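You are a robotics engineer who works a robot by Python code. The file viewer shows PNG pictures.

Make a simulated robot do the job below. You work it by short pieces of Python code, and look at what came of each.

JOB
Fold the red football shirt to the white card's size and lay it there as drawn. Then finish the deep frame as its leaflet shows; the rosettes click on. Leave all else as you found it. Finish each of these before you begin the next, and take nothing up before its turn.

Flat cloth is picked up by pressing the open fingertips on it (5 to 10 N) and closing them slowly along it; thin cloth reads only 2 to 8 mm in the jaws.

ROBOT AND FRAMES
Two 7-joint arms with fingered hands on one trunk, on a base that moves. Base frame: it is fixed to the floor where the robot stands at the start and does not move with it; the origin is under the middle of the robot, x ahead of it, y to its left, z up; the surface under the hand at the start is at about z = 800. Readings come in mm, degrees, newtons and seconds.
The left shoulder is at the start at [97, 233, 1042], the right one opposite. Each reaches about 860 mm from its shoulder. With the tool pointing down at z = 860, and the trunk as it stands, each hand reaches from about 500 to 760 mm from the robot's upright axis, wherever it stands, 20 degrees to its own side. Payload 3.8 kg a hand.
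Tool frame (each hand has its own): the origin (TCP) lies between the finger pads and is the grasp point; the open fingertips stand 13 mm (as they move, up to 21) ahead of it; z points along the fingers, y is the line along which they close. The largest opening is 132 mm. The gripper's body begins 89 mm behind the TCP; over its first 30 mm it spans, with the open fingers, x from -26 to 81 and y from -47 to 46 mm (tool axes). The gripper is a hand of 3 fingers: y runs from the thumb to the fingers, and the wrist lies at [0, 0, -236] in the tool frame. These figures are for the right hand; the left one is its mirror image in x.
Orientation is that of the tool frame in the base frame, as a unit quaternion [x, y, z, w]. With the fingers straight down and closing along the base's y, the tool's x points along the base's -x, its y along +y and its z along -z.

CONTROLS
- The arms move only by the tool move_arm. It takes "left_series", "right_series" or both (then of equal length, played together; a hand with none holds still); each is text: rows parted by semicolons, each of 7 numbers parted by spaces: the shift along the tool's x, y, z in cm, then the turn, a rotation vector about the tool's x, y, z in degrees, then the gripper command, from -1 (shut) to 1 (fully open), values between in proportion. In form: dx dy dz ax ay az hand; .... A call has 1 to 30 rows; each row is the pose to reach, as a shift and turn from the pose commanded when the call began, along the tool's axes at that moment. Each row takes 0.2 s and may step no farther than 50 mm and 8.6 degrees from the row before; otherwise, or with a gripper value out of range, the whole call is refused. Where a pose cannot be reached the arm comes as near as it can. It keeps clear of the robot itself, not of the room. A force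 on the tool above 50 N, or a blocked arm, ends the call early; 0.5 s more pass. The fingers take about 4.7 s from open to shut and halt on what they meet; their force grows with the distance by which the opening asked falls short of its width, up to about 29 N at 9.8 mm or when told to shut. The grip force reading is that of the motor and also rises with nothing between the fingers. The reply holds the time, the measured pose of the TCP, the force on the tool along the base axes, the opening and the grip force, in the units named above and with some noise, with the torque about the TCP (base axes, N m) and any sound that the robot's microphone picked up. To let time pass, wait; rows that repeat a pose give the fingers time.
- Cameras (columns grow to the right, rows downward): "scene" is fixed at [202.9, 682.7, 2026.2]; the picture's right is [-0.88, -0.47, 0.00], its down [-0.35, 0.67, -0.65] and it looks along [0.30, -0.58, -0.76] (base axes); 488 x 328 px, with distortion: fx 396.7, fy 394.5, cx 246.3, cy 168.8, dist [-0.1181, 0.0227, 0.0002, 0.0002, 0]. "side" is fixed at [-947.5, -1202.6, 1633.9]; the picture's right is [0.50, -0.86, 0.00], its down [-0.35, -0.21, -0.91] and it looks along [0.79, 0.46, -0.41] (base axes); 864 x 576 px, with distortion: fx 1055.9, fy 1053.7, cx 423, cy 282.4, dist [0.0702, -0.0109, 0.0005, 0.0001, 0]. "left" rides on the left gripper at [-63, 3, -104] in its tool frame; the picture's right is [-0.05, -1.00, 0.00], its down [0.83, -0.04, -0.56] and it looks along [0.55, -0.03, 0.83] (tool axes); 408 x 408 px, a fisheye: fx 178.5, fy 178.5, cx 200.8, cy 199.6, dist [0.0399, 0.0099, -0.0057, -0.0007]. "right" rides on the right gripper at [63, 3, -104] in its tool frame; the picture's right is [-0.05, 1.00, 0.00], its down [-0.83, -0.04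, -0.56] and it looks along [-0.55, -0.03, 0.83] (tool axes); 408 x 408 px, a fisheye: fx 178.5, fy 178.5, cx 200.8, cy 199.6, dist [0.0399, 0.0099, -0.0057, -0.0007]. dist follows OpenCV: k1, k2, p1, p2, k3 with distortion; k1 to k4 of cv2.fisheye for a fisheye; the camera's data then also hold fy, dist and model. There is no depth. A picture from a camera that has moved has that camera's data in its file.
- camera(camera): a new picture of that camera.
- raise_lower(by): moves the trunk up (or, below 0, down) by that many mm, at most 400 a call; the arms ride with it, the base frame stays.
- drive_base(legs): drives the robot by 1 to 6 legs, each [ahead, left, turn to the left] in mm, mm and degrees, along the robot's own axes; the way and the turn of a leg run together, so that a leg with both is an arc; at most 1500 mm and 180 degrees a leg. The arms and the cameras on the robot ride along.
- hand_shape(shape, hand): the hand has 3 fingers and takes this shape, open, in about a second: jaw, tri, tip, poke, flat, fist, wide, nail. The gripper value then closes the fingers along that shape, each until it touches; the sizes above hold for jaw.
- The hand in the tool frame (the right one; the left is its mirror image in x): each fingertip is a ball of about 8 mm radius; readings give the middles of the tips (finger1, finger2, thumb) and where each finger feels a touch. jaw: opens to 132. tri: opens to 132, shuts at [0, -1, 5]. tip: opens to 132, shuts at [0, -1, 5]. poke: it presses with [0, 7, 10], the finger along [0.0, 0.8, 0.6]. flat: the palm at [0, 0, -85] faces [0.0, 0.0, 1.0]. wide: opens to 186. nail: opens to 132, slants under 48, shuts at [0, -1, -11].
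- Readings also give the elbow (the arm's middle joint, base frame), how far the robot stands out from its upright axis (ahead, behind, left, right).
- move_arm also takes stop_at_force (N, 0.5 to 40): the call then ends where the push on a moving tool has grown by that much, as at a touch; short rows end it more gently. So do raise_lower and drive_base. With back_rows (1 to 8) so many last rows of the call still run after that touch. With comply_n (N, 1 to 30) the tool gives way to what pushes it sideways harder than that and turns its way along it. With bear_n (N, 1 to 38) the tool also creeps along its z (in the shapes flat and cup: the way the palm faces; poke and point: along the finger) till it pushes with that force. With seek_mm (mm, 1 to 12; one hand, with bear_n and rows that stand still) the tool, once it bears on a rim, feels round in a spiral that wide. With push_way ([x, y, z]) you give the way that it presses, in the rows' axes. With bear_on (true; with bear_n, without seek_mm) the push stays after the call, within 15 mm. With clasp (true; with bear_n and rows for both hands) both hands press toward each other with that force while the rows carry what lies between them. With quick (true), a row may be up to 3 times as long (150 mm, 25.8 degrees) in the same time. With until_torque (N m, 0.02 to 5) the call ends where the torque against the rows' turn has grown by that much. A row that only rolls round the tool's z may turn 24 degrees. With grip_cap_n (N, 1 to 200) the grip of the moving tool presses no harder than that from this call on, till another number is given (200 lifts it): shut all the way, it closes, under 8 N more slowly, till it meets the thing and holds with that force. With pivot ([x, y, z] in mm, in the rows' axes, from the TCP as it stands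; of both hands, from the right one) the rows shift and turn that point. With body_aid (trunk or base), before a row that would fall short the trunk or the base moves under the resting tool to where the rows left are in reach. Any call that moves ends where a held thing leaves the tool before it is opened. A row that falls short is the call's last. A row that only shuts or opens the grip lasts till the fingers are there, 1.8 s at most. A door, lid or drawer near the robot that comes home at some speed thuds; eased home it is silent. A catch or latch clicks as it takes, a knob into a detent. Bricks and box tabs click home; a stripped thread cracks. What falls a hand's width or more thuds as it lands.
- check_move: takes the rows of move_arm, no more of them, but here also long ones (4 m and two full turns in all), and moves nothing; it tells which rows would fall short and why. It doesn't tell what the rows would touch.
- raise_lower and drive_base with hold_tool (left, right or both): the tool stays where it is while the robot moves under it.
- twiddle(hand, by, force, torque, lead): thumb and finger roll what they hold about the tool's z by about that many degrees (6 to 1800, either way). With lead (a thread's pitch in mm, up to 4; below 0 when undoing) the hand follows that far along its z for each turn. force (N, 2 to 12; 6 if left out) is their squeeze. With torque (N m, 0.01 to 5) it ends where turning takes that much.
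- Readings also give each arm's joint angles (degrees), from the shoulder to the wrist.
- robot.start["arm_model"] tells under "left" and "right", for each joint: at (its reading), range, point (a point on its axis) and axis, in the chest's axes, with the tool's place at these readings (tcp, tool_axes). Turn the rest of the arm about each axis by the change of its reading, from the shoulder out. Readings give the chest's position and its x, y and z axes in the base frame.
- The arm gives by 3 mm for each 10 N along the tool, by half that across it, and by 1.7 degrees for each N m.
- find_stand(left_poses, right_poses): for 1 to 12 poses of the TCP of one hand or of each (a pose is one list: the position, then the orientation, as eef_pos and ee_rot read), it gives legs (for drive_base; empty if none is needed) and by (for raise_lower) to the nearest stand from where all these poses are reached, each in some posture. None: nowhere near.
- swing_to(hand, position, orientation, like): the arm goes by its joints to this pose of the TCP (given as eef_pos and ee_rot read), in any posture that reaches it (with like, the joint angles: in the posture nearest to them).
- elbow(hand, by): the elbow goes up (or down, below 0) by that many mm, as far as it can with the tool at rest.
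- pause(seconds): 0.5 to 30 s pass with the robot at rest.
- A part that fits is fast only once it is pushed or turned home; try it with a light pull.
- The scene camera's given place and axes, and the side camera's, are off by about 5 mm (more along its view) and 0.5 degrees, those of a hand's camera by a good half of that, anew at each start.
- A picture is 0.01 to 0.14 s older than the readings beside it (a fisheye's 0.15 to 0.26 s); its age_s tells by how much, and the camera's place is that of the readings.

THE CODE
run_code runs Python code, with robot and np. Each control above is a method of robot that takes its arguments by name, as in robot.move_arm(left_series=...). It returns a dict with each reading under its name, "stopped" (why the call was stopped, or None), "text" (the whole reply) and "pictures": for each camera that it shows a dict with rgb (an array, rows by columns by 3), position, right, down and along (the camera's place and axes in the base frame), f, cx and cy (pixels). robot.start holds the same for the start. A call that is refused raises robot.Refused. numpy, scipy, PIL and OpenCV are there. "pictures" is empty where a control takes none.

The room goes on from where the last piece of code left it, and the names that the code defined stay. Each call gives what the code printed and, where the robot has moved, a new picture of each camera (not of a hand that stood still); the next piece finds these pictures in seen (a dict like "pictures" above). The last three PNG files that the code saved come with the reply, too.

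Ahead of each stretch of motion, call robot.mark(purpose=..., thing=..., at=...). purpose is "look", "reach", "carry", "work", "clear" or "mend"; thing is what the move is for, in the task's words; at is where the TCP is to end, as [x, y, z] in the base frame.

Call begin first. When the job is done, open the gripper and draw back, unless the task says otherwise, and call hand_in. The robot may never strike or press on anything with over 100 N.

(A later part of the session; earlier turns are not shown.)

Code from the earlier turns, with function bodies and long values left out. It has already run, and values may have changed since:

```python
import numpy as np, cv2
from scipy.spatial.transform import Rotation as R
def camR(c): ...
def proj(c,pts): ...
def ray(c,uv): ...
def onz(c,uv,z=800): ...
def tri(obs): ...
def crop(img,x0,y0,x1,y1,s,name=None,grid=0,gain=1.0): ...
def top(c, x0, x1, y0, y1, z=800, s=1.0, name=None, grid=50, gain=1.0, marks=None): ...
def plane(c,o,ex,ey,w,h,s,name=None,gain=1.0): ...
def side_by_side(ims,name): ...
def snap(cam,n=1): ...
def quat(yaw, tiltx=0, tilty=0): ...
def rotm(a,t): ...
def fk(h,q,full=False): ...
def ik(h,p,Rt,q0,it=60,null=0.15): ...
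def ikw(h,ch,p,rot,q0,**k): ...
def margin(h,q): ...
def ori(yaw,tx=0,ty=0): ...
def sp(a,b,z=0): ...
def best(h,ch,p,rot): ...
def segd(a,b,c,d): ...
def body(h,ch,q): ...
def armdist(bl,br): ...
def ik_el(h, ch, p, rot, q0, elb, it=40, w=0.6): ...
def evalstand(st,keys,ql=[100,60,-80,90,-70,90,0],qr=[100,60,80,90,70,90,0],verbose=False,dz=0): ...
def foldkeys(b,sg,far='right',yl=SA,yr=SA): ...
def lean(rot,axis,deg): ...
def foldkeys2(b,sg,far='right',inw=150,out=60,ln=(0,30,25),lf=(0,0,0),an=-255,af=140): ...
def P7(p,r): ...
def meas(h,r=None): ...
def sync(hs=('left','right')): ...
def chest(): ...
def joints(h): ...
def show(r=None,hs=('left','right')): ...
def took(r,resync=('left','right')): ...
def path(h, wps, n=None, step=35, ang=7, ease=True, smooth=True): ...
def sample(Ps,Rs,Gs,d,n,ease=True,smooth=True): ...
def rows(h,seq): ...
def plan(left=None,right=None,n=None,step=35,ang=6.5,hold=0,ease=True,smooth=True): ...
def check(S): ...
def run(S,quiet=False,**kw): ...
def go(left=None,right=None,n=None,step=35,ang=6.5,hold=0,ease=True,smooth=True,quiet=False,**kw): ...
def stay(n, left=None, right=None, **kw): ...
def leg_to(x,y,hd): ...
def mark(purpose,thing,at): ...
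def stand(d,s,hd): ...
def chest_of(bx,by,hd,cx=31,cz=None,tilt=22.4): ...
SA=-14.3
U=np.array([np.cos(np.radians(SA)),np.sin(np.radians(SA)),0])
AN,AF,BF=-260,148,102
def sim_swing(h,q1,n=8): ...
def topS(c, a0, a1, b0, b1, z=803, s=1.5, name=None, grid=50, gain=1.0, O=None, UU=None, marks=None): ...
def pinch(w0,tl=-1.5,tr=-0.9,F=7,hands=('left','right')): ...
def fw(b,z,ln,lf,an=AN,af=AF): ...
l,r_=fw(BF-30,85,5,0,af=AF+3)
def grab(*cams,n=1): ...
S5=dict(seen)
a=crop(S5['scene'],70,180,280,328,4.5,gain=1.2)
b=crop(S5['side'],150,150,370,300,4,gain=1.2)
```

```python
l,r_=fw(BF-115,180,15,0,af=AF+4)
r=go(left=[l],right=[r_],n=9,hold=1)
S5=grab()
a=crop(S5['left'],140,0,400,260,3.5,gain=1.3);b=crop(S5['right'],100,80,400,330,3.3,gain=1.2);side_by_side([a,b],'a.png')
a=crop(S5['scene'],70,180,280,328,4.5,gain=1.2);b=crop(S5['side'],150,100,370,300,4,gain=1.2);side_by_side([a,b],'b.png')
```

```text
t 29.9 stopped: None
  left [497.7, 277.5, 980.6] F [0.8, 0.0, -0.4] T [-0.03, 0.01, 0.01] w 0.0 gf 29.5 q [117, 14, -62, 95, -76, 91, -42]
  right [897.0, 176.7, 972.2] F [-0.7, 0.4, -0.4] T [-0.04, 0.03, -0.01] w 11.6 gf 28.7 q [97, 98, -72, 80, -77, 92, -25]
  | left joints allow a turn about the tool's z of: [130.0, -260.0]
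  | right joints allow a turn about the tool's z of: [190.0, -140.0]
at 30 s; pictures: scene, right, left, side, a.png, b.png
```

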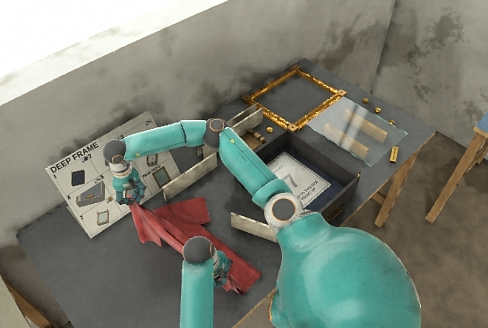

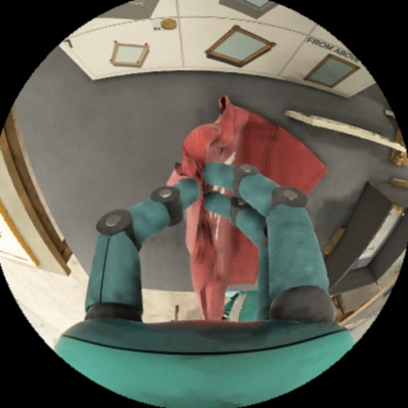

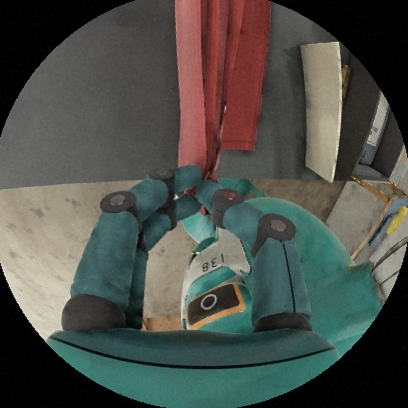

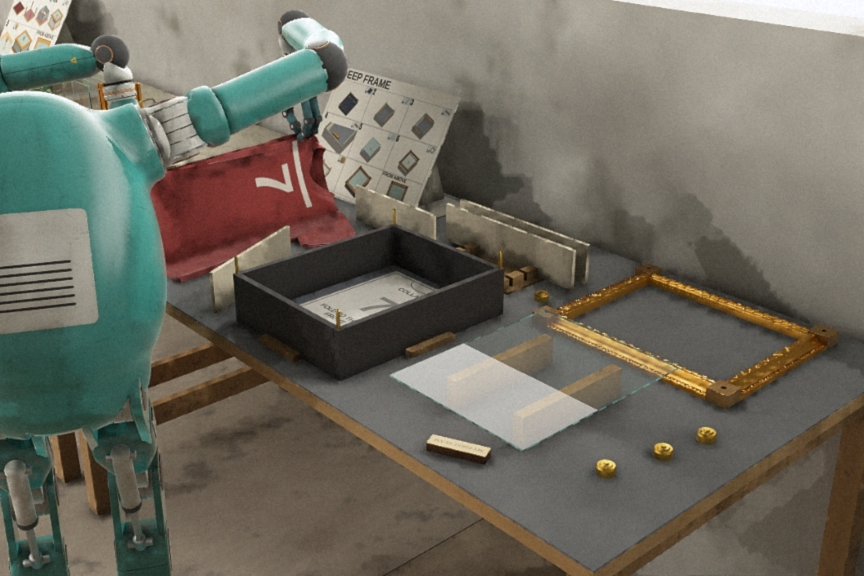

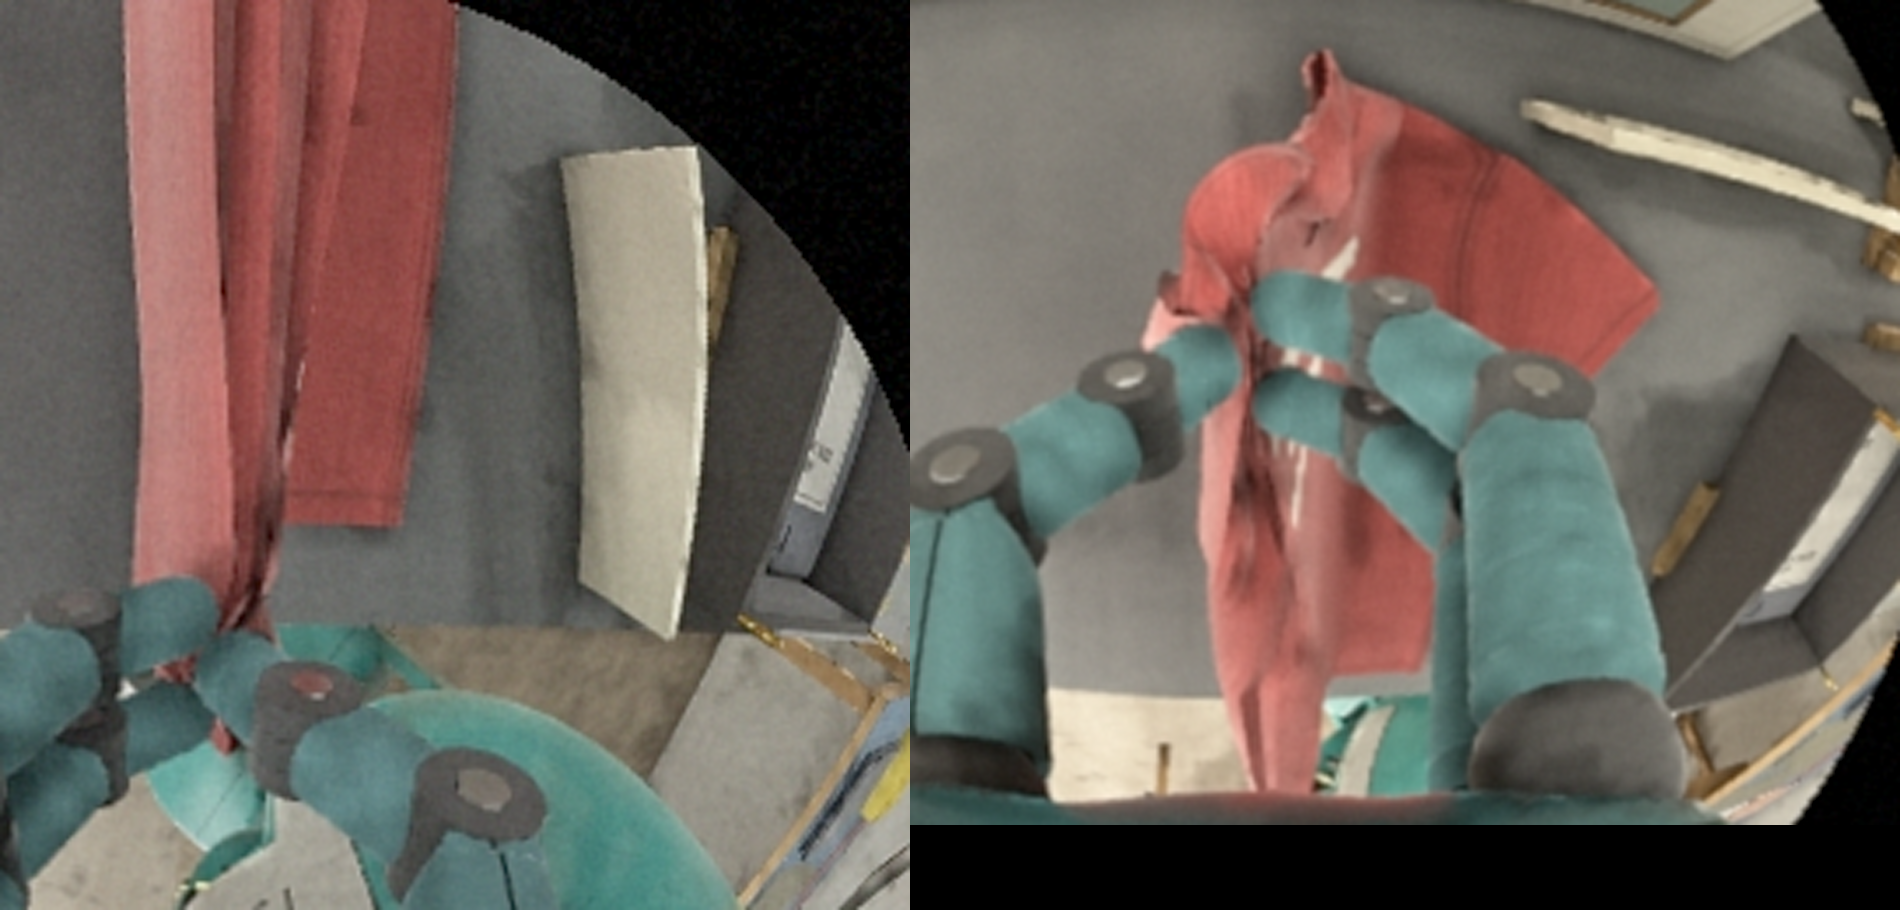

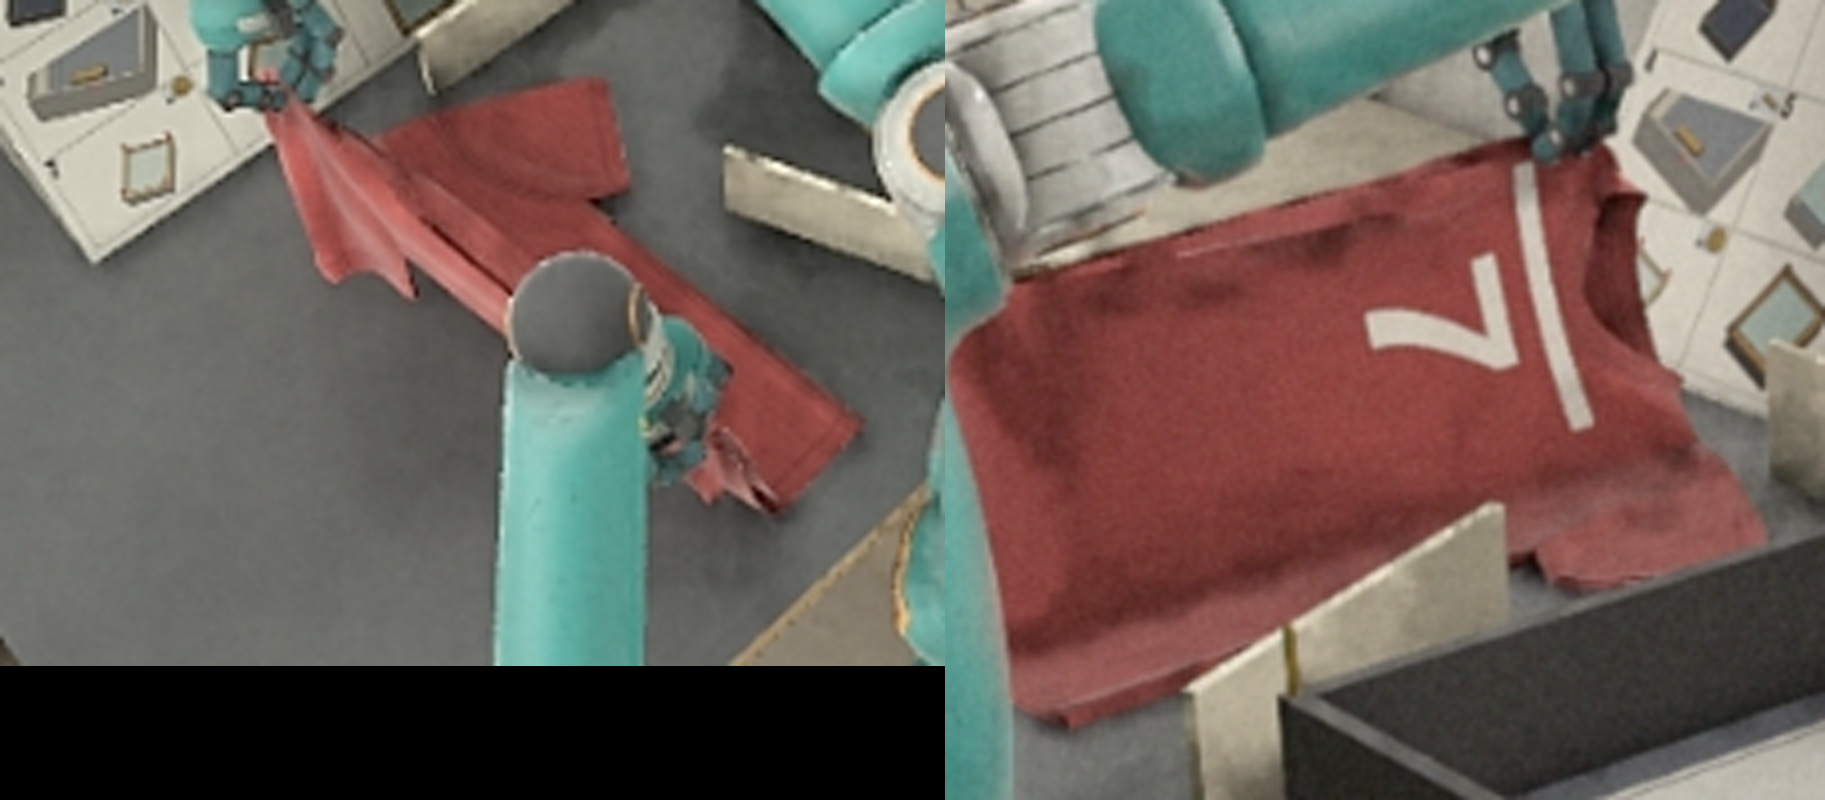

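```python
W=[fw(35,135,20,0,af=AF+3),fw(92,62,25,5,af=AF+2),fw(122,34,28,10,af=AF),fw(148,23,30,12,af=AF-2,an=AN-2)]
S=plan(left=[w[0] for w in W],right=[w[1] for w in W],n=16,hold=1)
c=check(S)
```

```text
check: every row is in reach
left fingertips at the last pose, as now bent (base frame): [[548.0, 434.0, 816.0], [524.0, 439.0, 817.0], [534.0, 427.0, 823.0]]
right fingertips at the last pose, as now bent (base frame): [[940.0, 320.0, 814.0], [917.0, 326.0, 814.0], [933.0, 341.0, 812.0]]
at 30 s; pictures: scene, side
```

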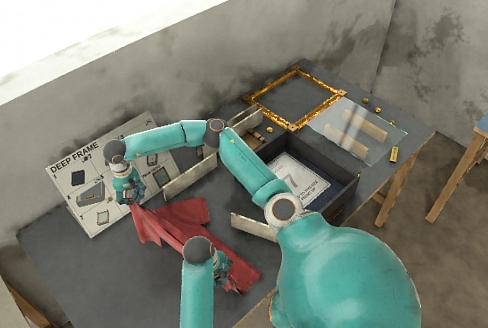

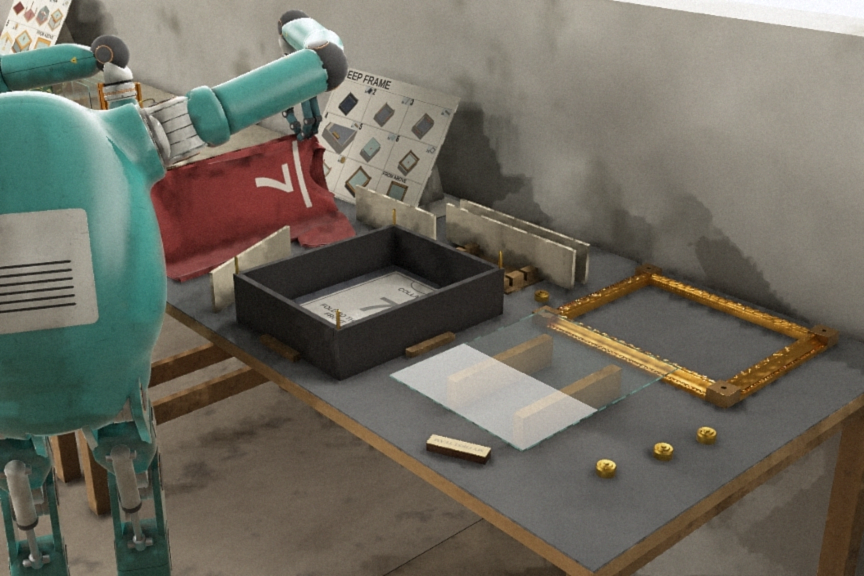

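```python
W=[fw(35,135,20,0,af=AF+3),fw(92,62,24,5,af=AF+2),fw(122,36,25,10,af=AF),fw(148,26,25,12,af=AF-2,an=AN-2)]
mark('work','red football shirt',W[-1][0][0])
r=go(left=[w[0] for w in W],right=[w[1] for w in W],n=16,hold=1)
S5=grab()
a=crop(S5['left'],140,0,400,260,3.5,gain=1.3);b=crop(S5['right'],100,80,400,330,3.3,gain=1.2);side_by_side([a,b],'a.png')
a=crop(S5['scene'],70,180,280,328,4.5,gain=1.2);b=crop(S5['side'],150,150,370,300,4,gain=1.2);side_by_side([a,b],'b.png')
```

```text
t 34.0 stopped: None
  left [536.3, 434.2, 827.1] F [0.2, -0.5, -0.1] T [0.0, -0.01, 0.02] w 0.0 gf 29.1 q [96, 25, -67, 79, -81, 86, -77]
  right [930.5, 334.0, 818.1] F [-0.4, -0.2, 0.0] T [-0.01, 0.01, 0.01] w 11.2 gf 29.5 q [99, 48, -82, 20, -86, 91, -37]
  | left joints allow a turn about the tool's z of: [90.0, -300.0]
  | right joints allow a turn about the tool's z of: [210.0, -130.0]
at 35 s; pictures: scene, right, left, side, a.png, b.png
```

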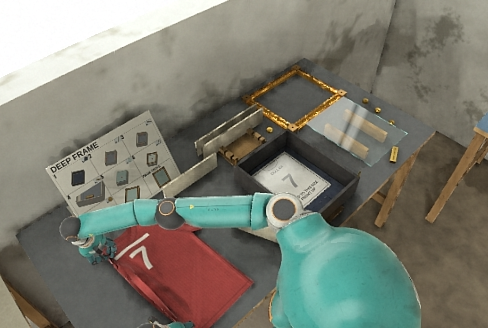

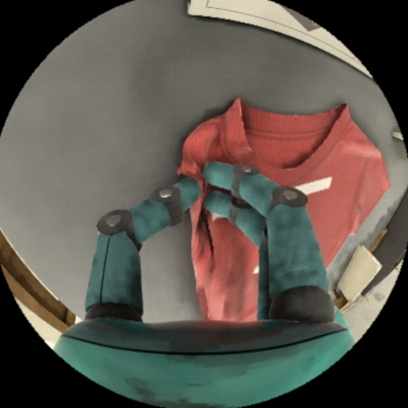

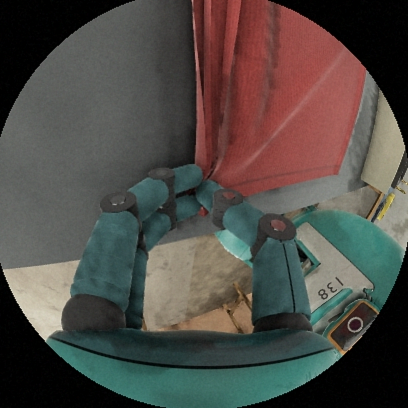

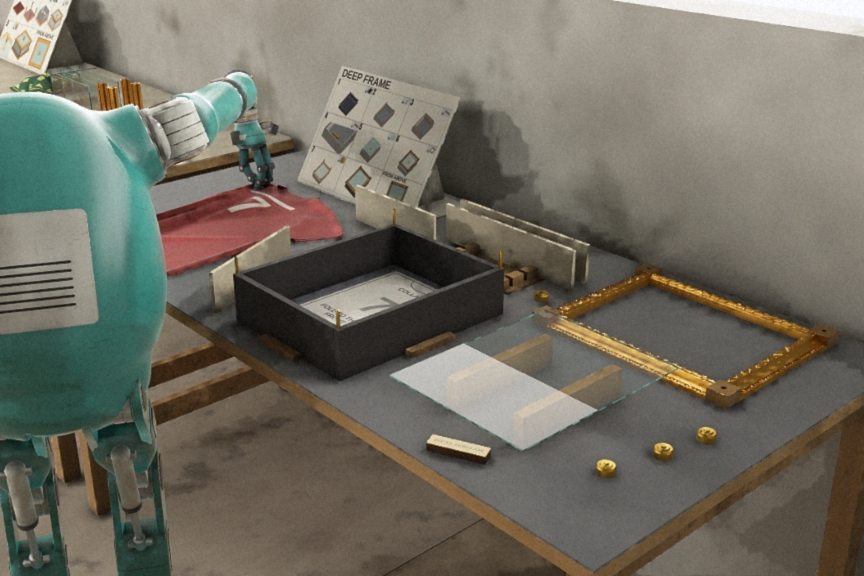

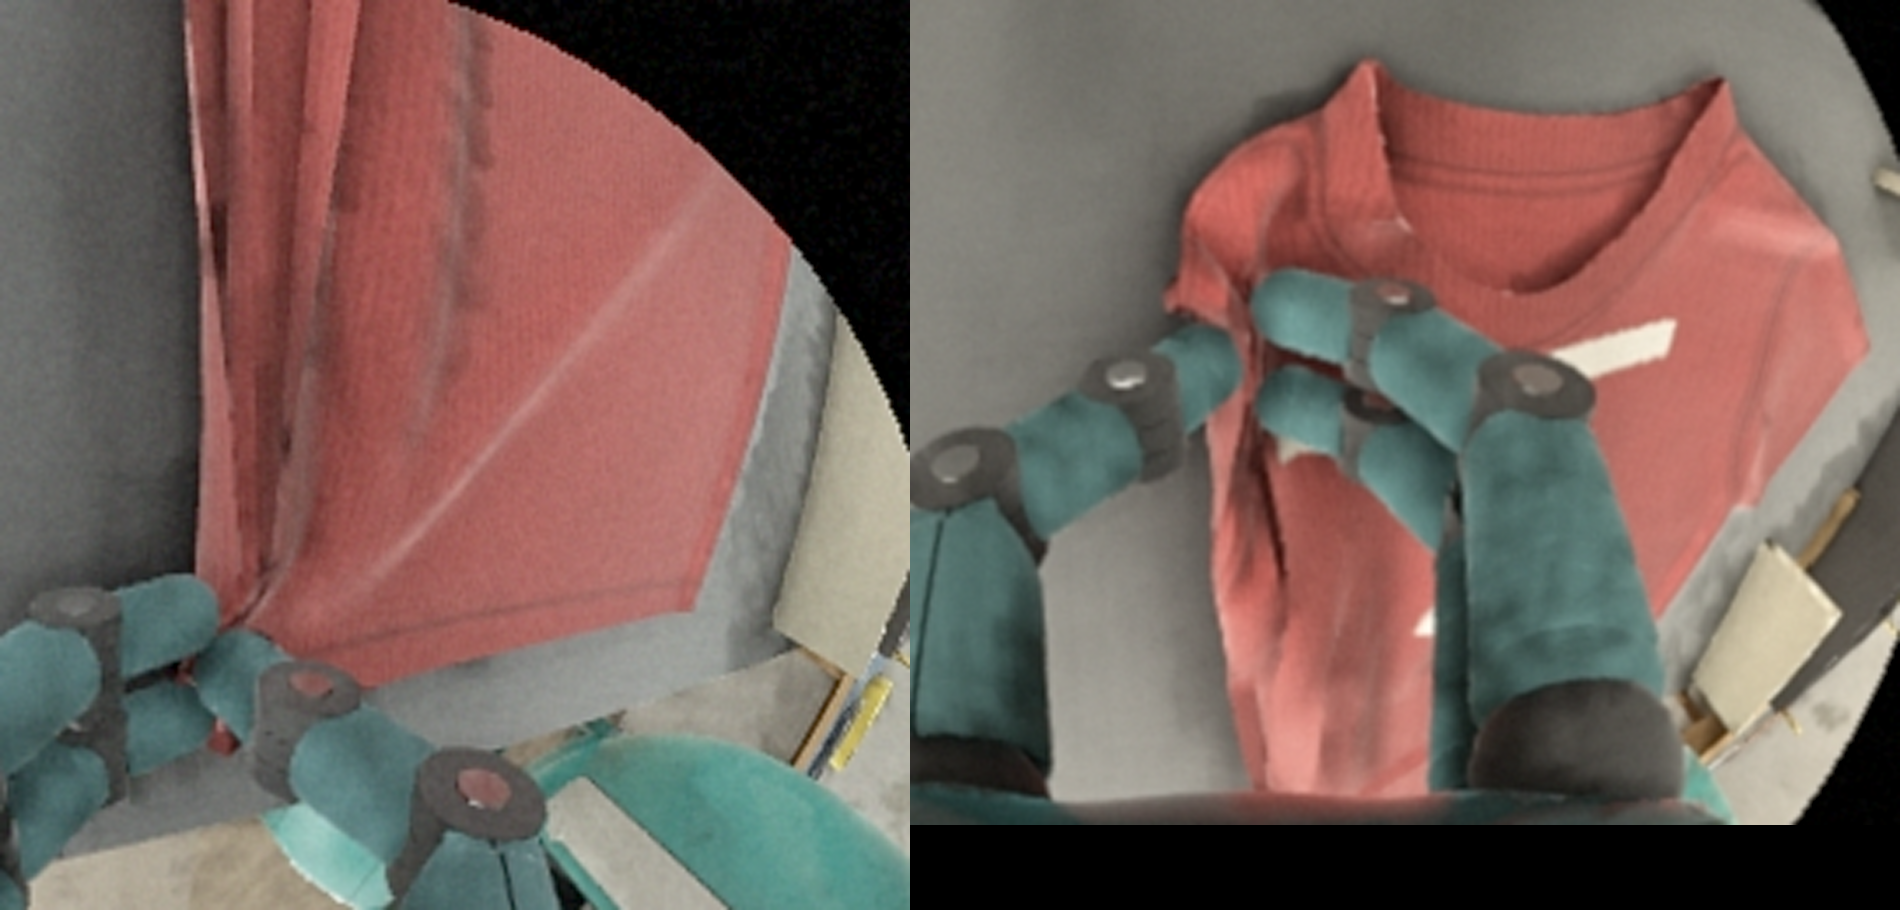

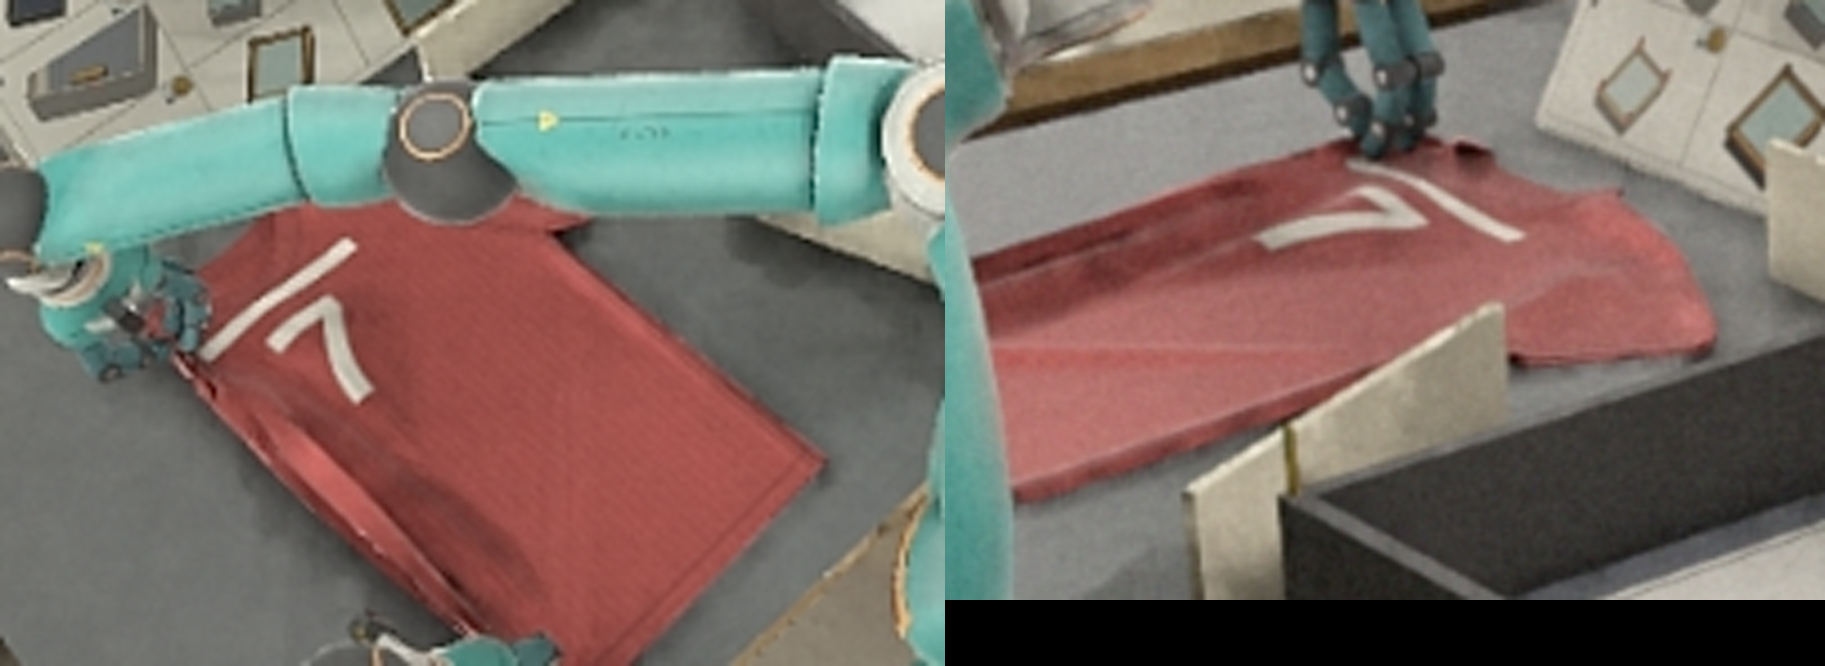

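```python
def fw2(b,z,ln,lf,g,an=AN,af=AF):
    return (sp(an,b,z+4),lean(ori(SA),U,-ln),g),(sp(af,b,z-4),lean(ori(SA+180),U,-lf),g)
mark('clear','red football shirt',sp(AN,100,100))
l,r_=fw2(160,30,18,7,44,af=AF-2,an=AN-2)
r=go(left=[l],right=[r_],n=8,ease=False,quiet=True)
W=[fw2(160,65,10,0,44,af=AF-4),fw2(70,110,0,0,44,af=AF-4)]
r=go(left=[w[0] for w in W],right=[w[1] for w in W],n=8)
S6=grab(n=2)
a=topS(S6['left'],-330,0,-220,220,806,2,grid=20);b=topS(S6['right'],-150,240,-220,220,806,2,grid=20);side_by_side([a,b],'a.png')
topS(S6['scene'],-330,260,-320,320,804,1.5,'c.png')
```

```text
t 38.9 stopped: None
  left [518.3, 359.0, 910.4] F [0.1, 0.2, 0.0] T [-0.04, 0.02, -0.01] w 45.8 gf 0.1 q [114, 17, -71, 96, -89, 93, -46]
  right [909.9, 258.7, 902.1] F [0.1, -0.1, -0.1] T [0.01, 0.03, 0.01] w 44.8 gf 0.1 q [95, 84, -75, 71, -81, 86, -21]
  | left joints allow a turn about the tool's z of: [120.0, -220.0]
  | right joints allow a turn about the tool's z of: [190.0, -150.0]
at 39 s; pictures: scene, right, left, side, a.png, c.png
```

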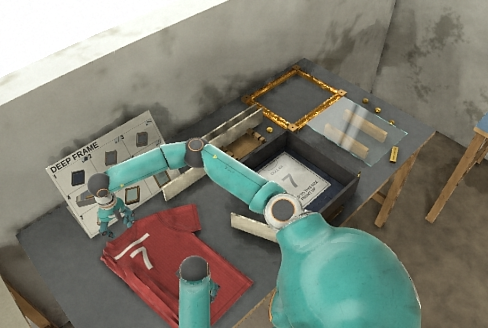

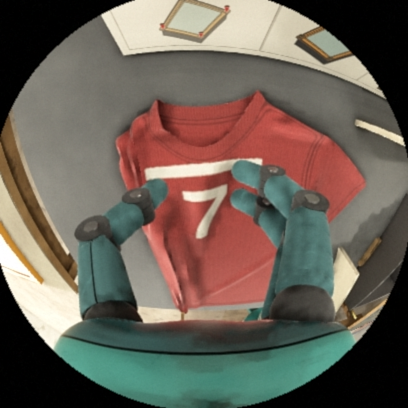

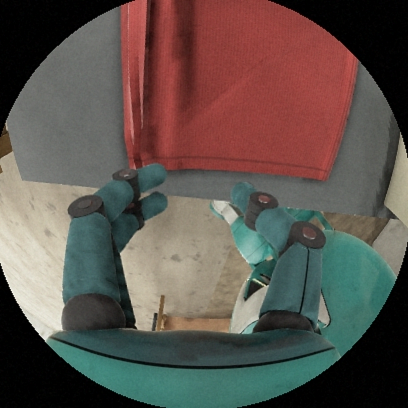

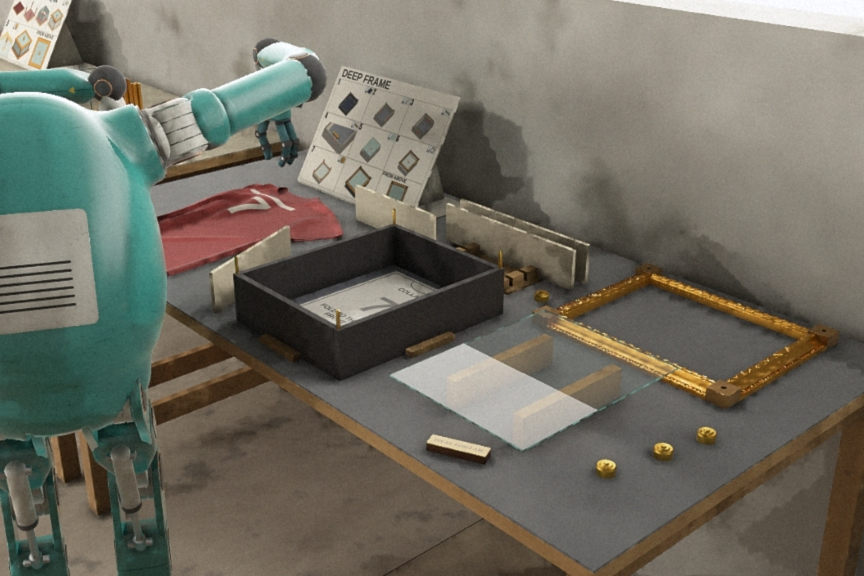

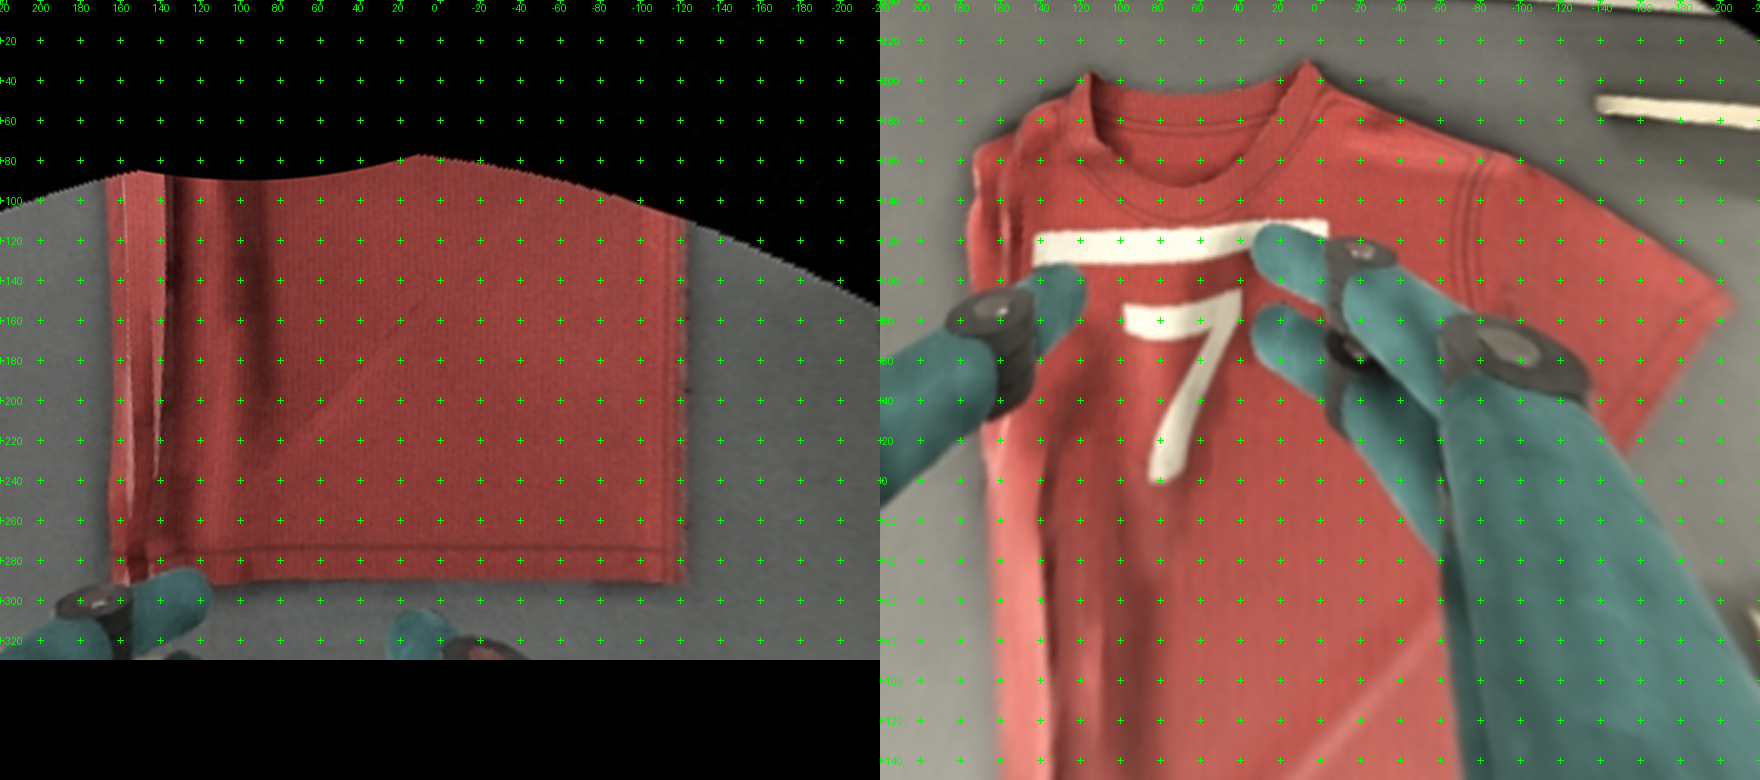

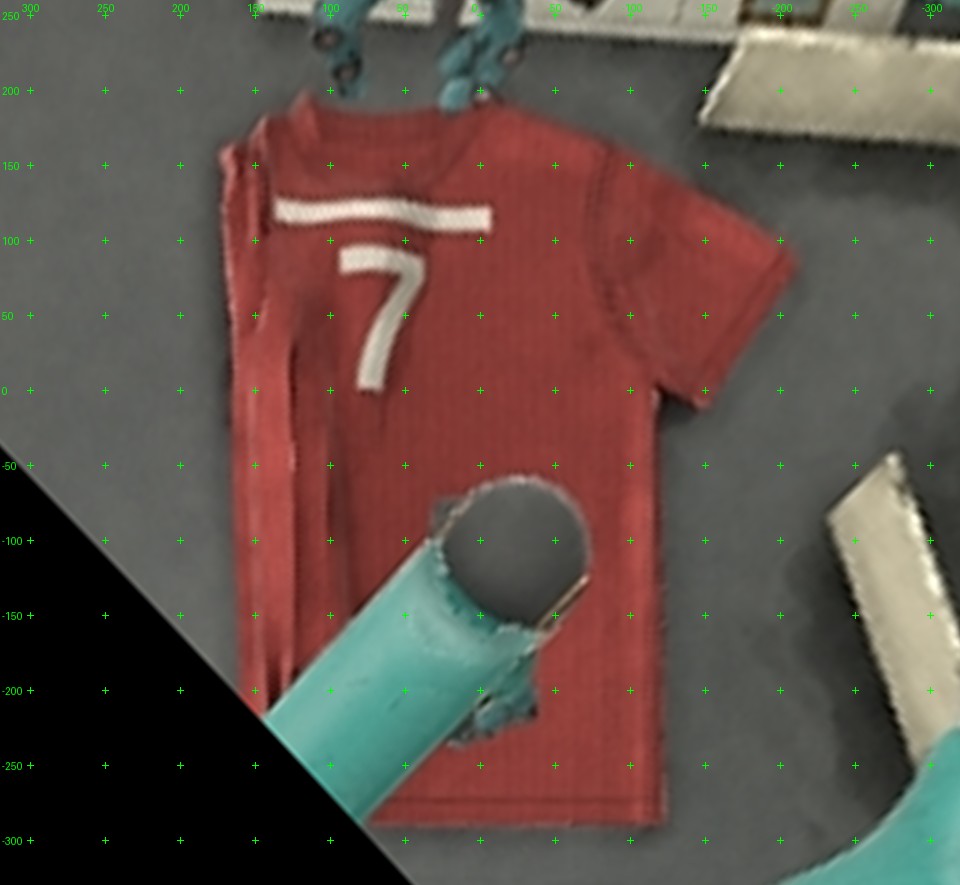

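```python
BR=-35;AF=142
mark('reach','red football shirt',sp(AN,BR,18))
tl=R.from_euler('x',-1.5,degrees=True);tr=R.from_euler('x',-0.9,degrees=True)
r=go(left=[(sp(AN,BR+8,62),ori(SA)*tl,56),(sp(AN,BR,24),None,56)],right=[(sp(AF,BR+8,56),ori(SA+180)*tr,56),(sp(AF,BR,17),None,56)],n=8,quiet=True)
mark('work','red football shirt',sp(AN,BR,18))
r=stay(6,left=56,right=56,bear_n=7)
gs=list(np.arange(51,9,-5))+[0,0]
r=stay(0,left=gs,right=gs,bear_n=7)
print(r['left_fingertips'],r['right_fingertips'])
```

```text
t 42.6 stopped: None
  left [492.5, 256.5, 818.1] F [1.2, 0.4, 8.7] T [-0.16, 0.02, -0.01] w 54.8 gf 0.1 q [111, 1, -81, 95, -98, 86, -33]
  right [882.3, 157.7, 811.9] F [-0.3, -1.4, 6.3] T [0.14, 0.0, 0.02] w 56.0 gf 0.0 q [83, 96, -82, 86, -78, 68, -23]
  | left_mean force: [0.8, 0.32, 6.23]
  | right_mean force: [-0.26, -0.77, 6.27]
  | left joints allow a turn about the tool's z of: [140.0, -210.0]
  | right joints allow a turn about the tool's z of: [190.0, -150.0]
t 49.5 stopped: None
  left [492.5, 257.2, 815.2] F [0.5, 0.8, 7.2] T [0.03, 0.0, -0.02] w 8.6 gf 28.8 q [111, 1, -81, 95, -98, 86, -33]
  right [882.3, 157.6, 812.9] F [0.0, 0.3, 5.2] T [0.07, 0.0, 0.01] w 0.0 gf 28.8 q [83, 96, -81, 86, -78, 68, -23]
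  | left_mean force: [0.33, 0.72, 6.67]
  | right_mean force: [-0.2, -0.64, 7.04]
  | left joints allow a turn about the tool's z of: [140.0, -210.0]
  | right joints allow a turn about the tool's z of: [190.0, -150.0]
[[-11.6, 6.5, 3.0], [11.7, 7.8, 3.0], [-0.8, -4.5, -0.1]] [[12.0, 6.0, 5.1], [-11.6, 7.4, 6.1], [0.3, -6.3, 3.9]]
at 50 s; pictures: scene, right, left, side
```

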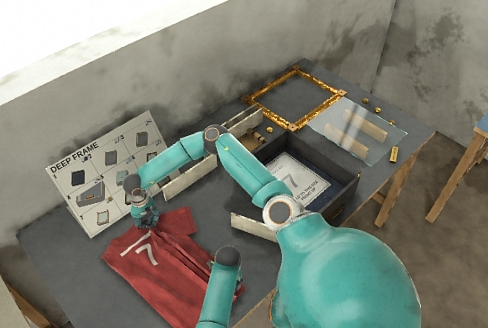

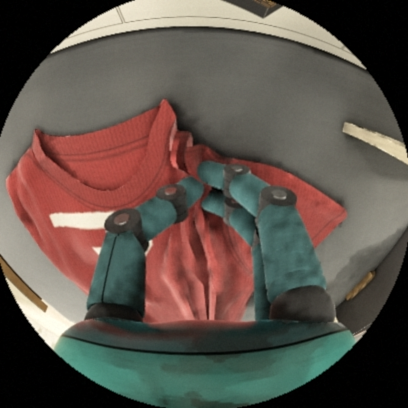

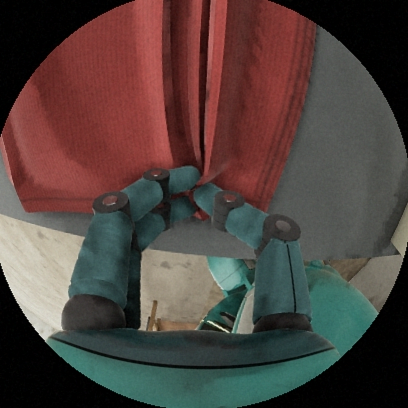

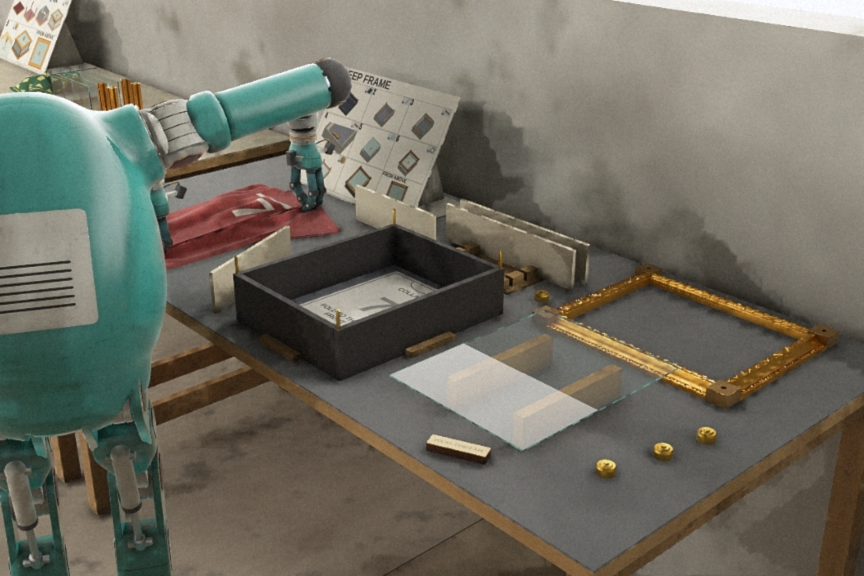

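```python
S7a=dict(seen)
mark('work','red football shirt',sp(AN,BR+100,142))
W=[fw2(BR+15,55,0,0,0,af=AF+2),fw2(BR+98,138,-5,-12,0,af=AF+4)]
r=go(left=[w[0] for w in W],right=[w[1] for w in W],n=10,hold=1)
S7=grab()
a=crop(S7['left'],20,0,340,260,2.8,gain=1.3);b=crop(S7['right'],40,60,380,330,2.8,gain=1.2);side_by_side([a,b],'a.png')
a=crop(S7['scene'],70,180,280,328,4.5,gain=1.2);b=crop(S7['side'],150,120,370,300,4,gain=1.2);side_by_side([a,b],'b.png')
a=topS(S7a['scene'],-330,260,-200,250,804,1.5);b=topS(S7['scene'],-330,260,-200,250,804,1.5);side_by_side([a,b],'c.png')
```

```text
t 51.9 stopped: None
  left [516.8, 351.1, 939.8] F [0.8, 0.0, -0.2] T [-0.03, 0.0, 0.0] w 7.0 gf 28.8 q [120, 15, -70, 96, -88, 97, -43]
  right [909.7, 250.5, 931.2] F [-0.9, -0.1, -0.2] T [0.06, -0.01, 0.01] w 0.0 gf 29.1 q [92, 94, -71, 80, -74, 76, -23]
  | left joints allow a turn about the tool's z of: [120.0, -210.0]
  | right joints allow a turn about the tool's z of: [190.0, -150.0]
at 52 s; pictures: scene, right, left, side, a.png, b.png, c.png
```

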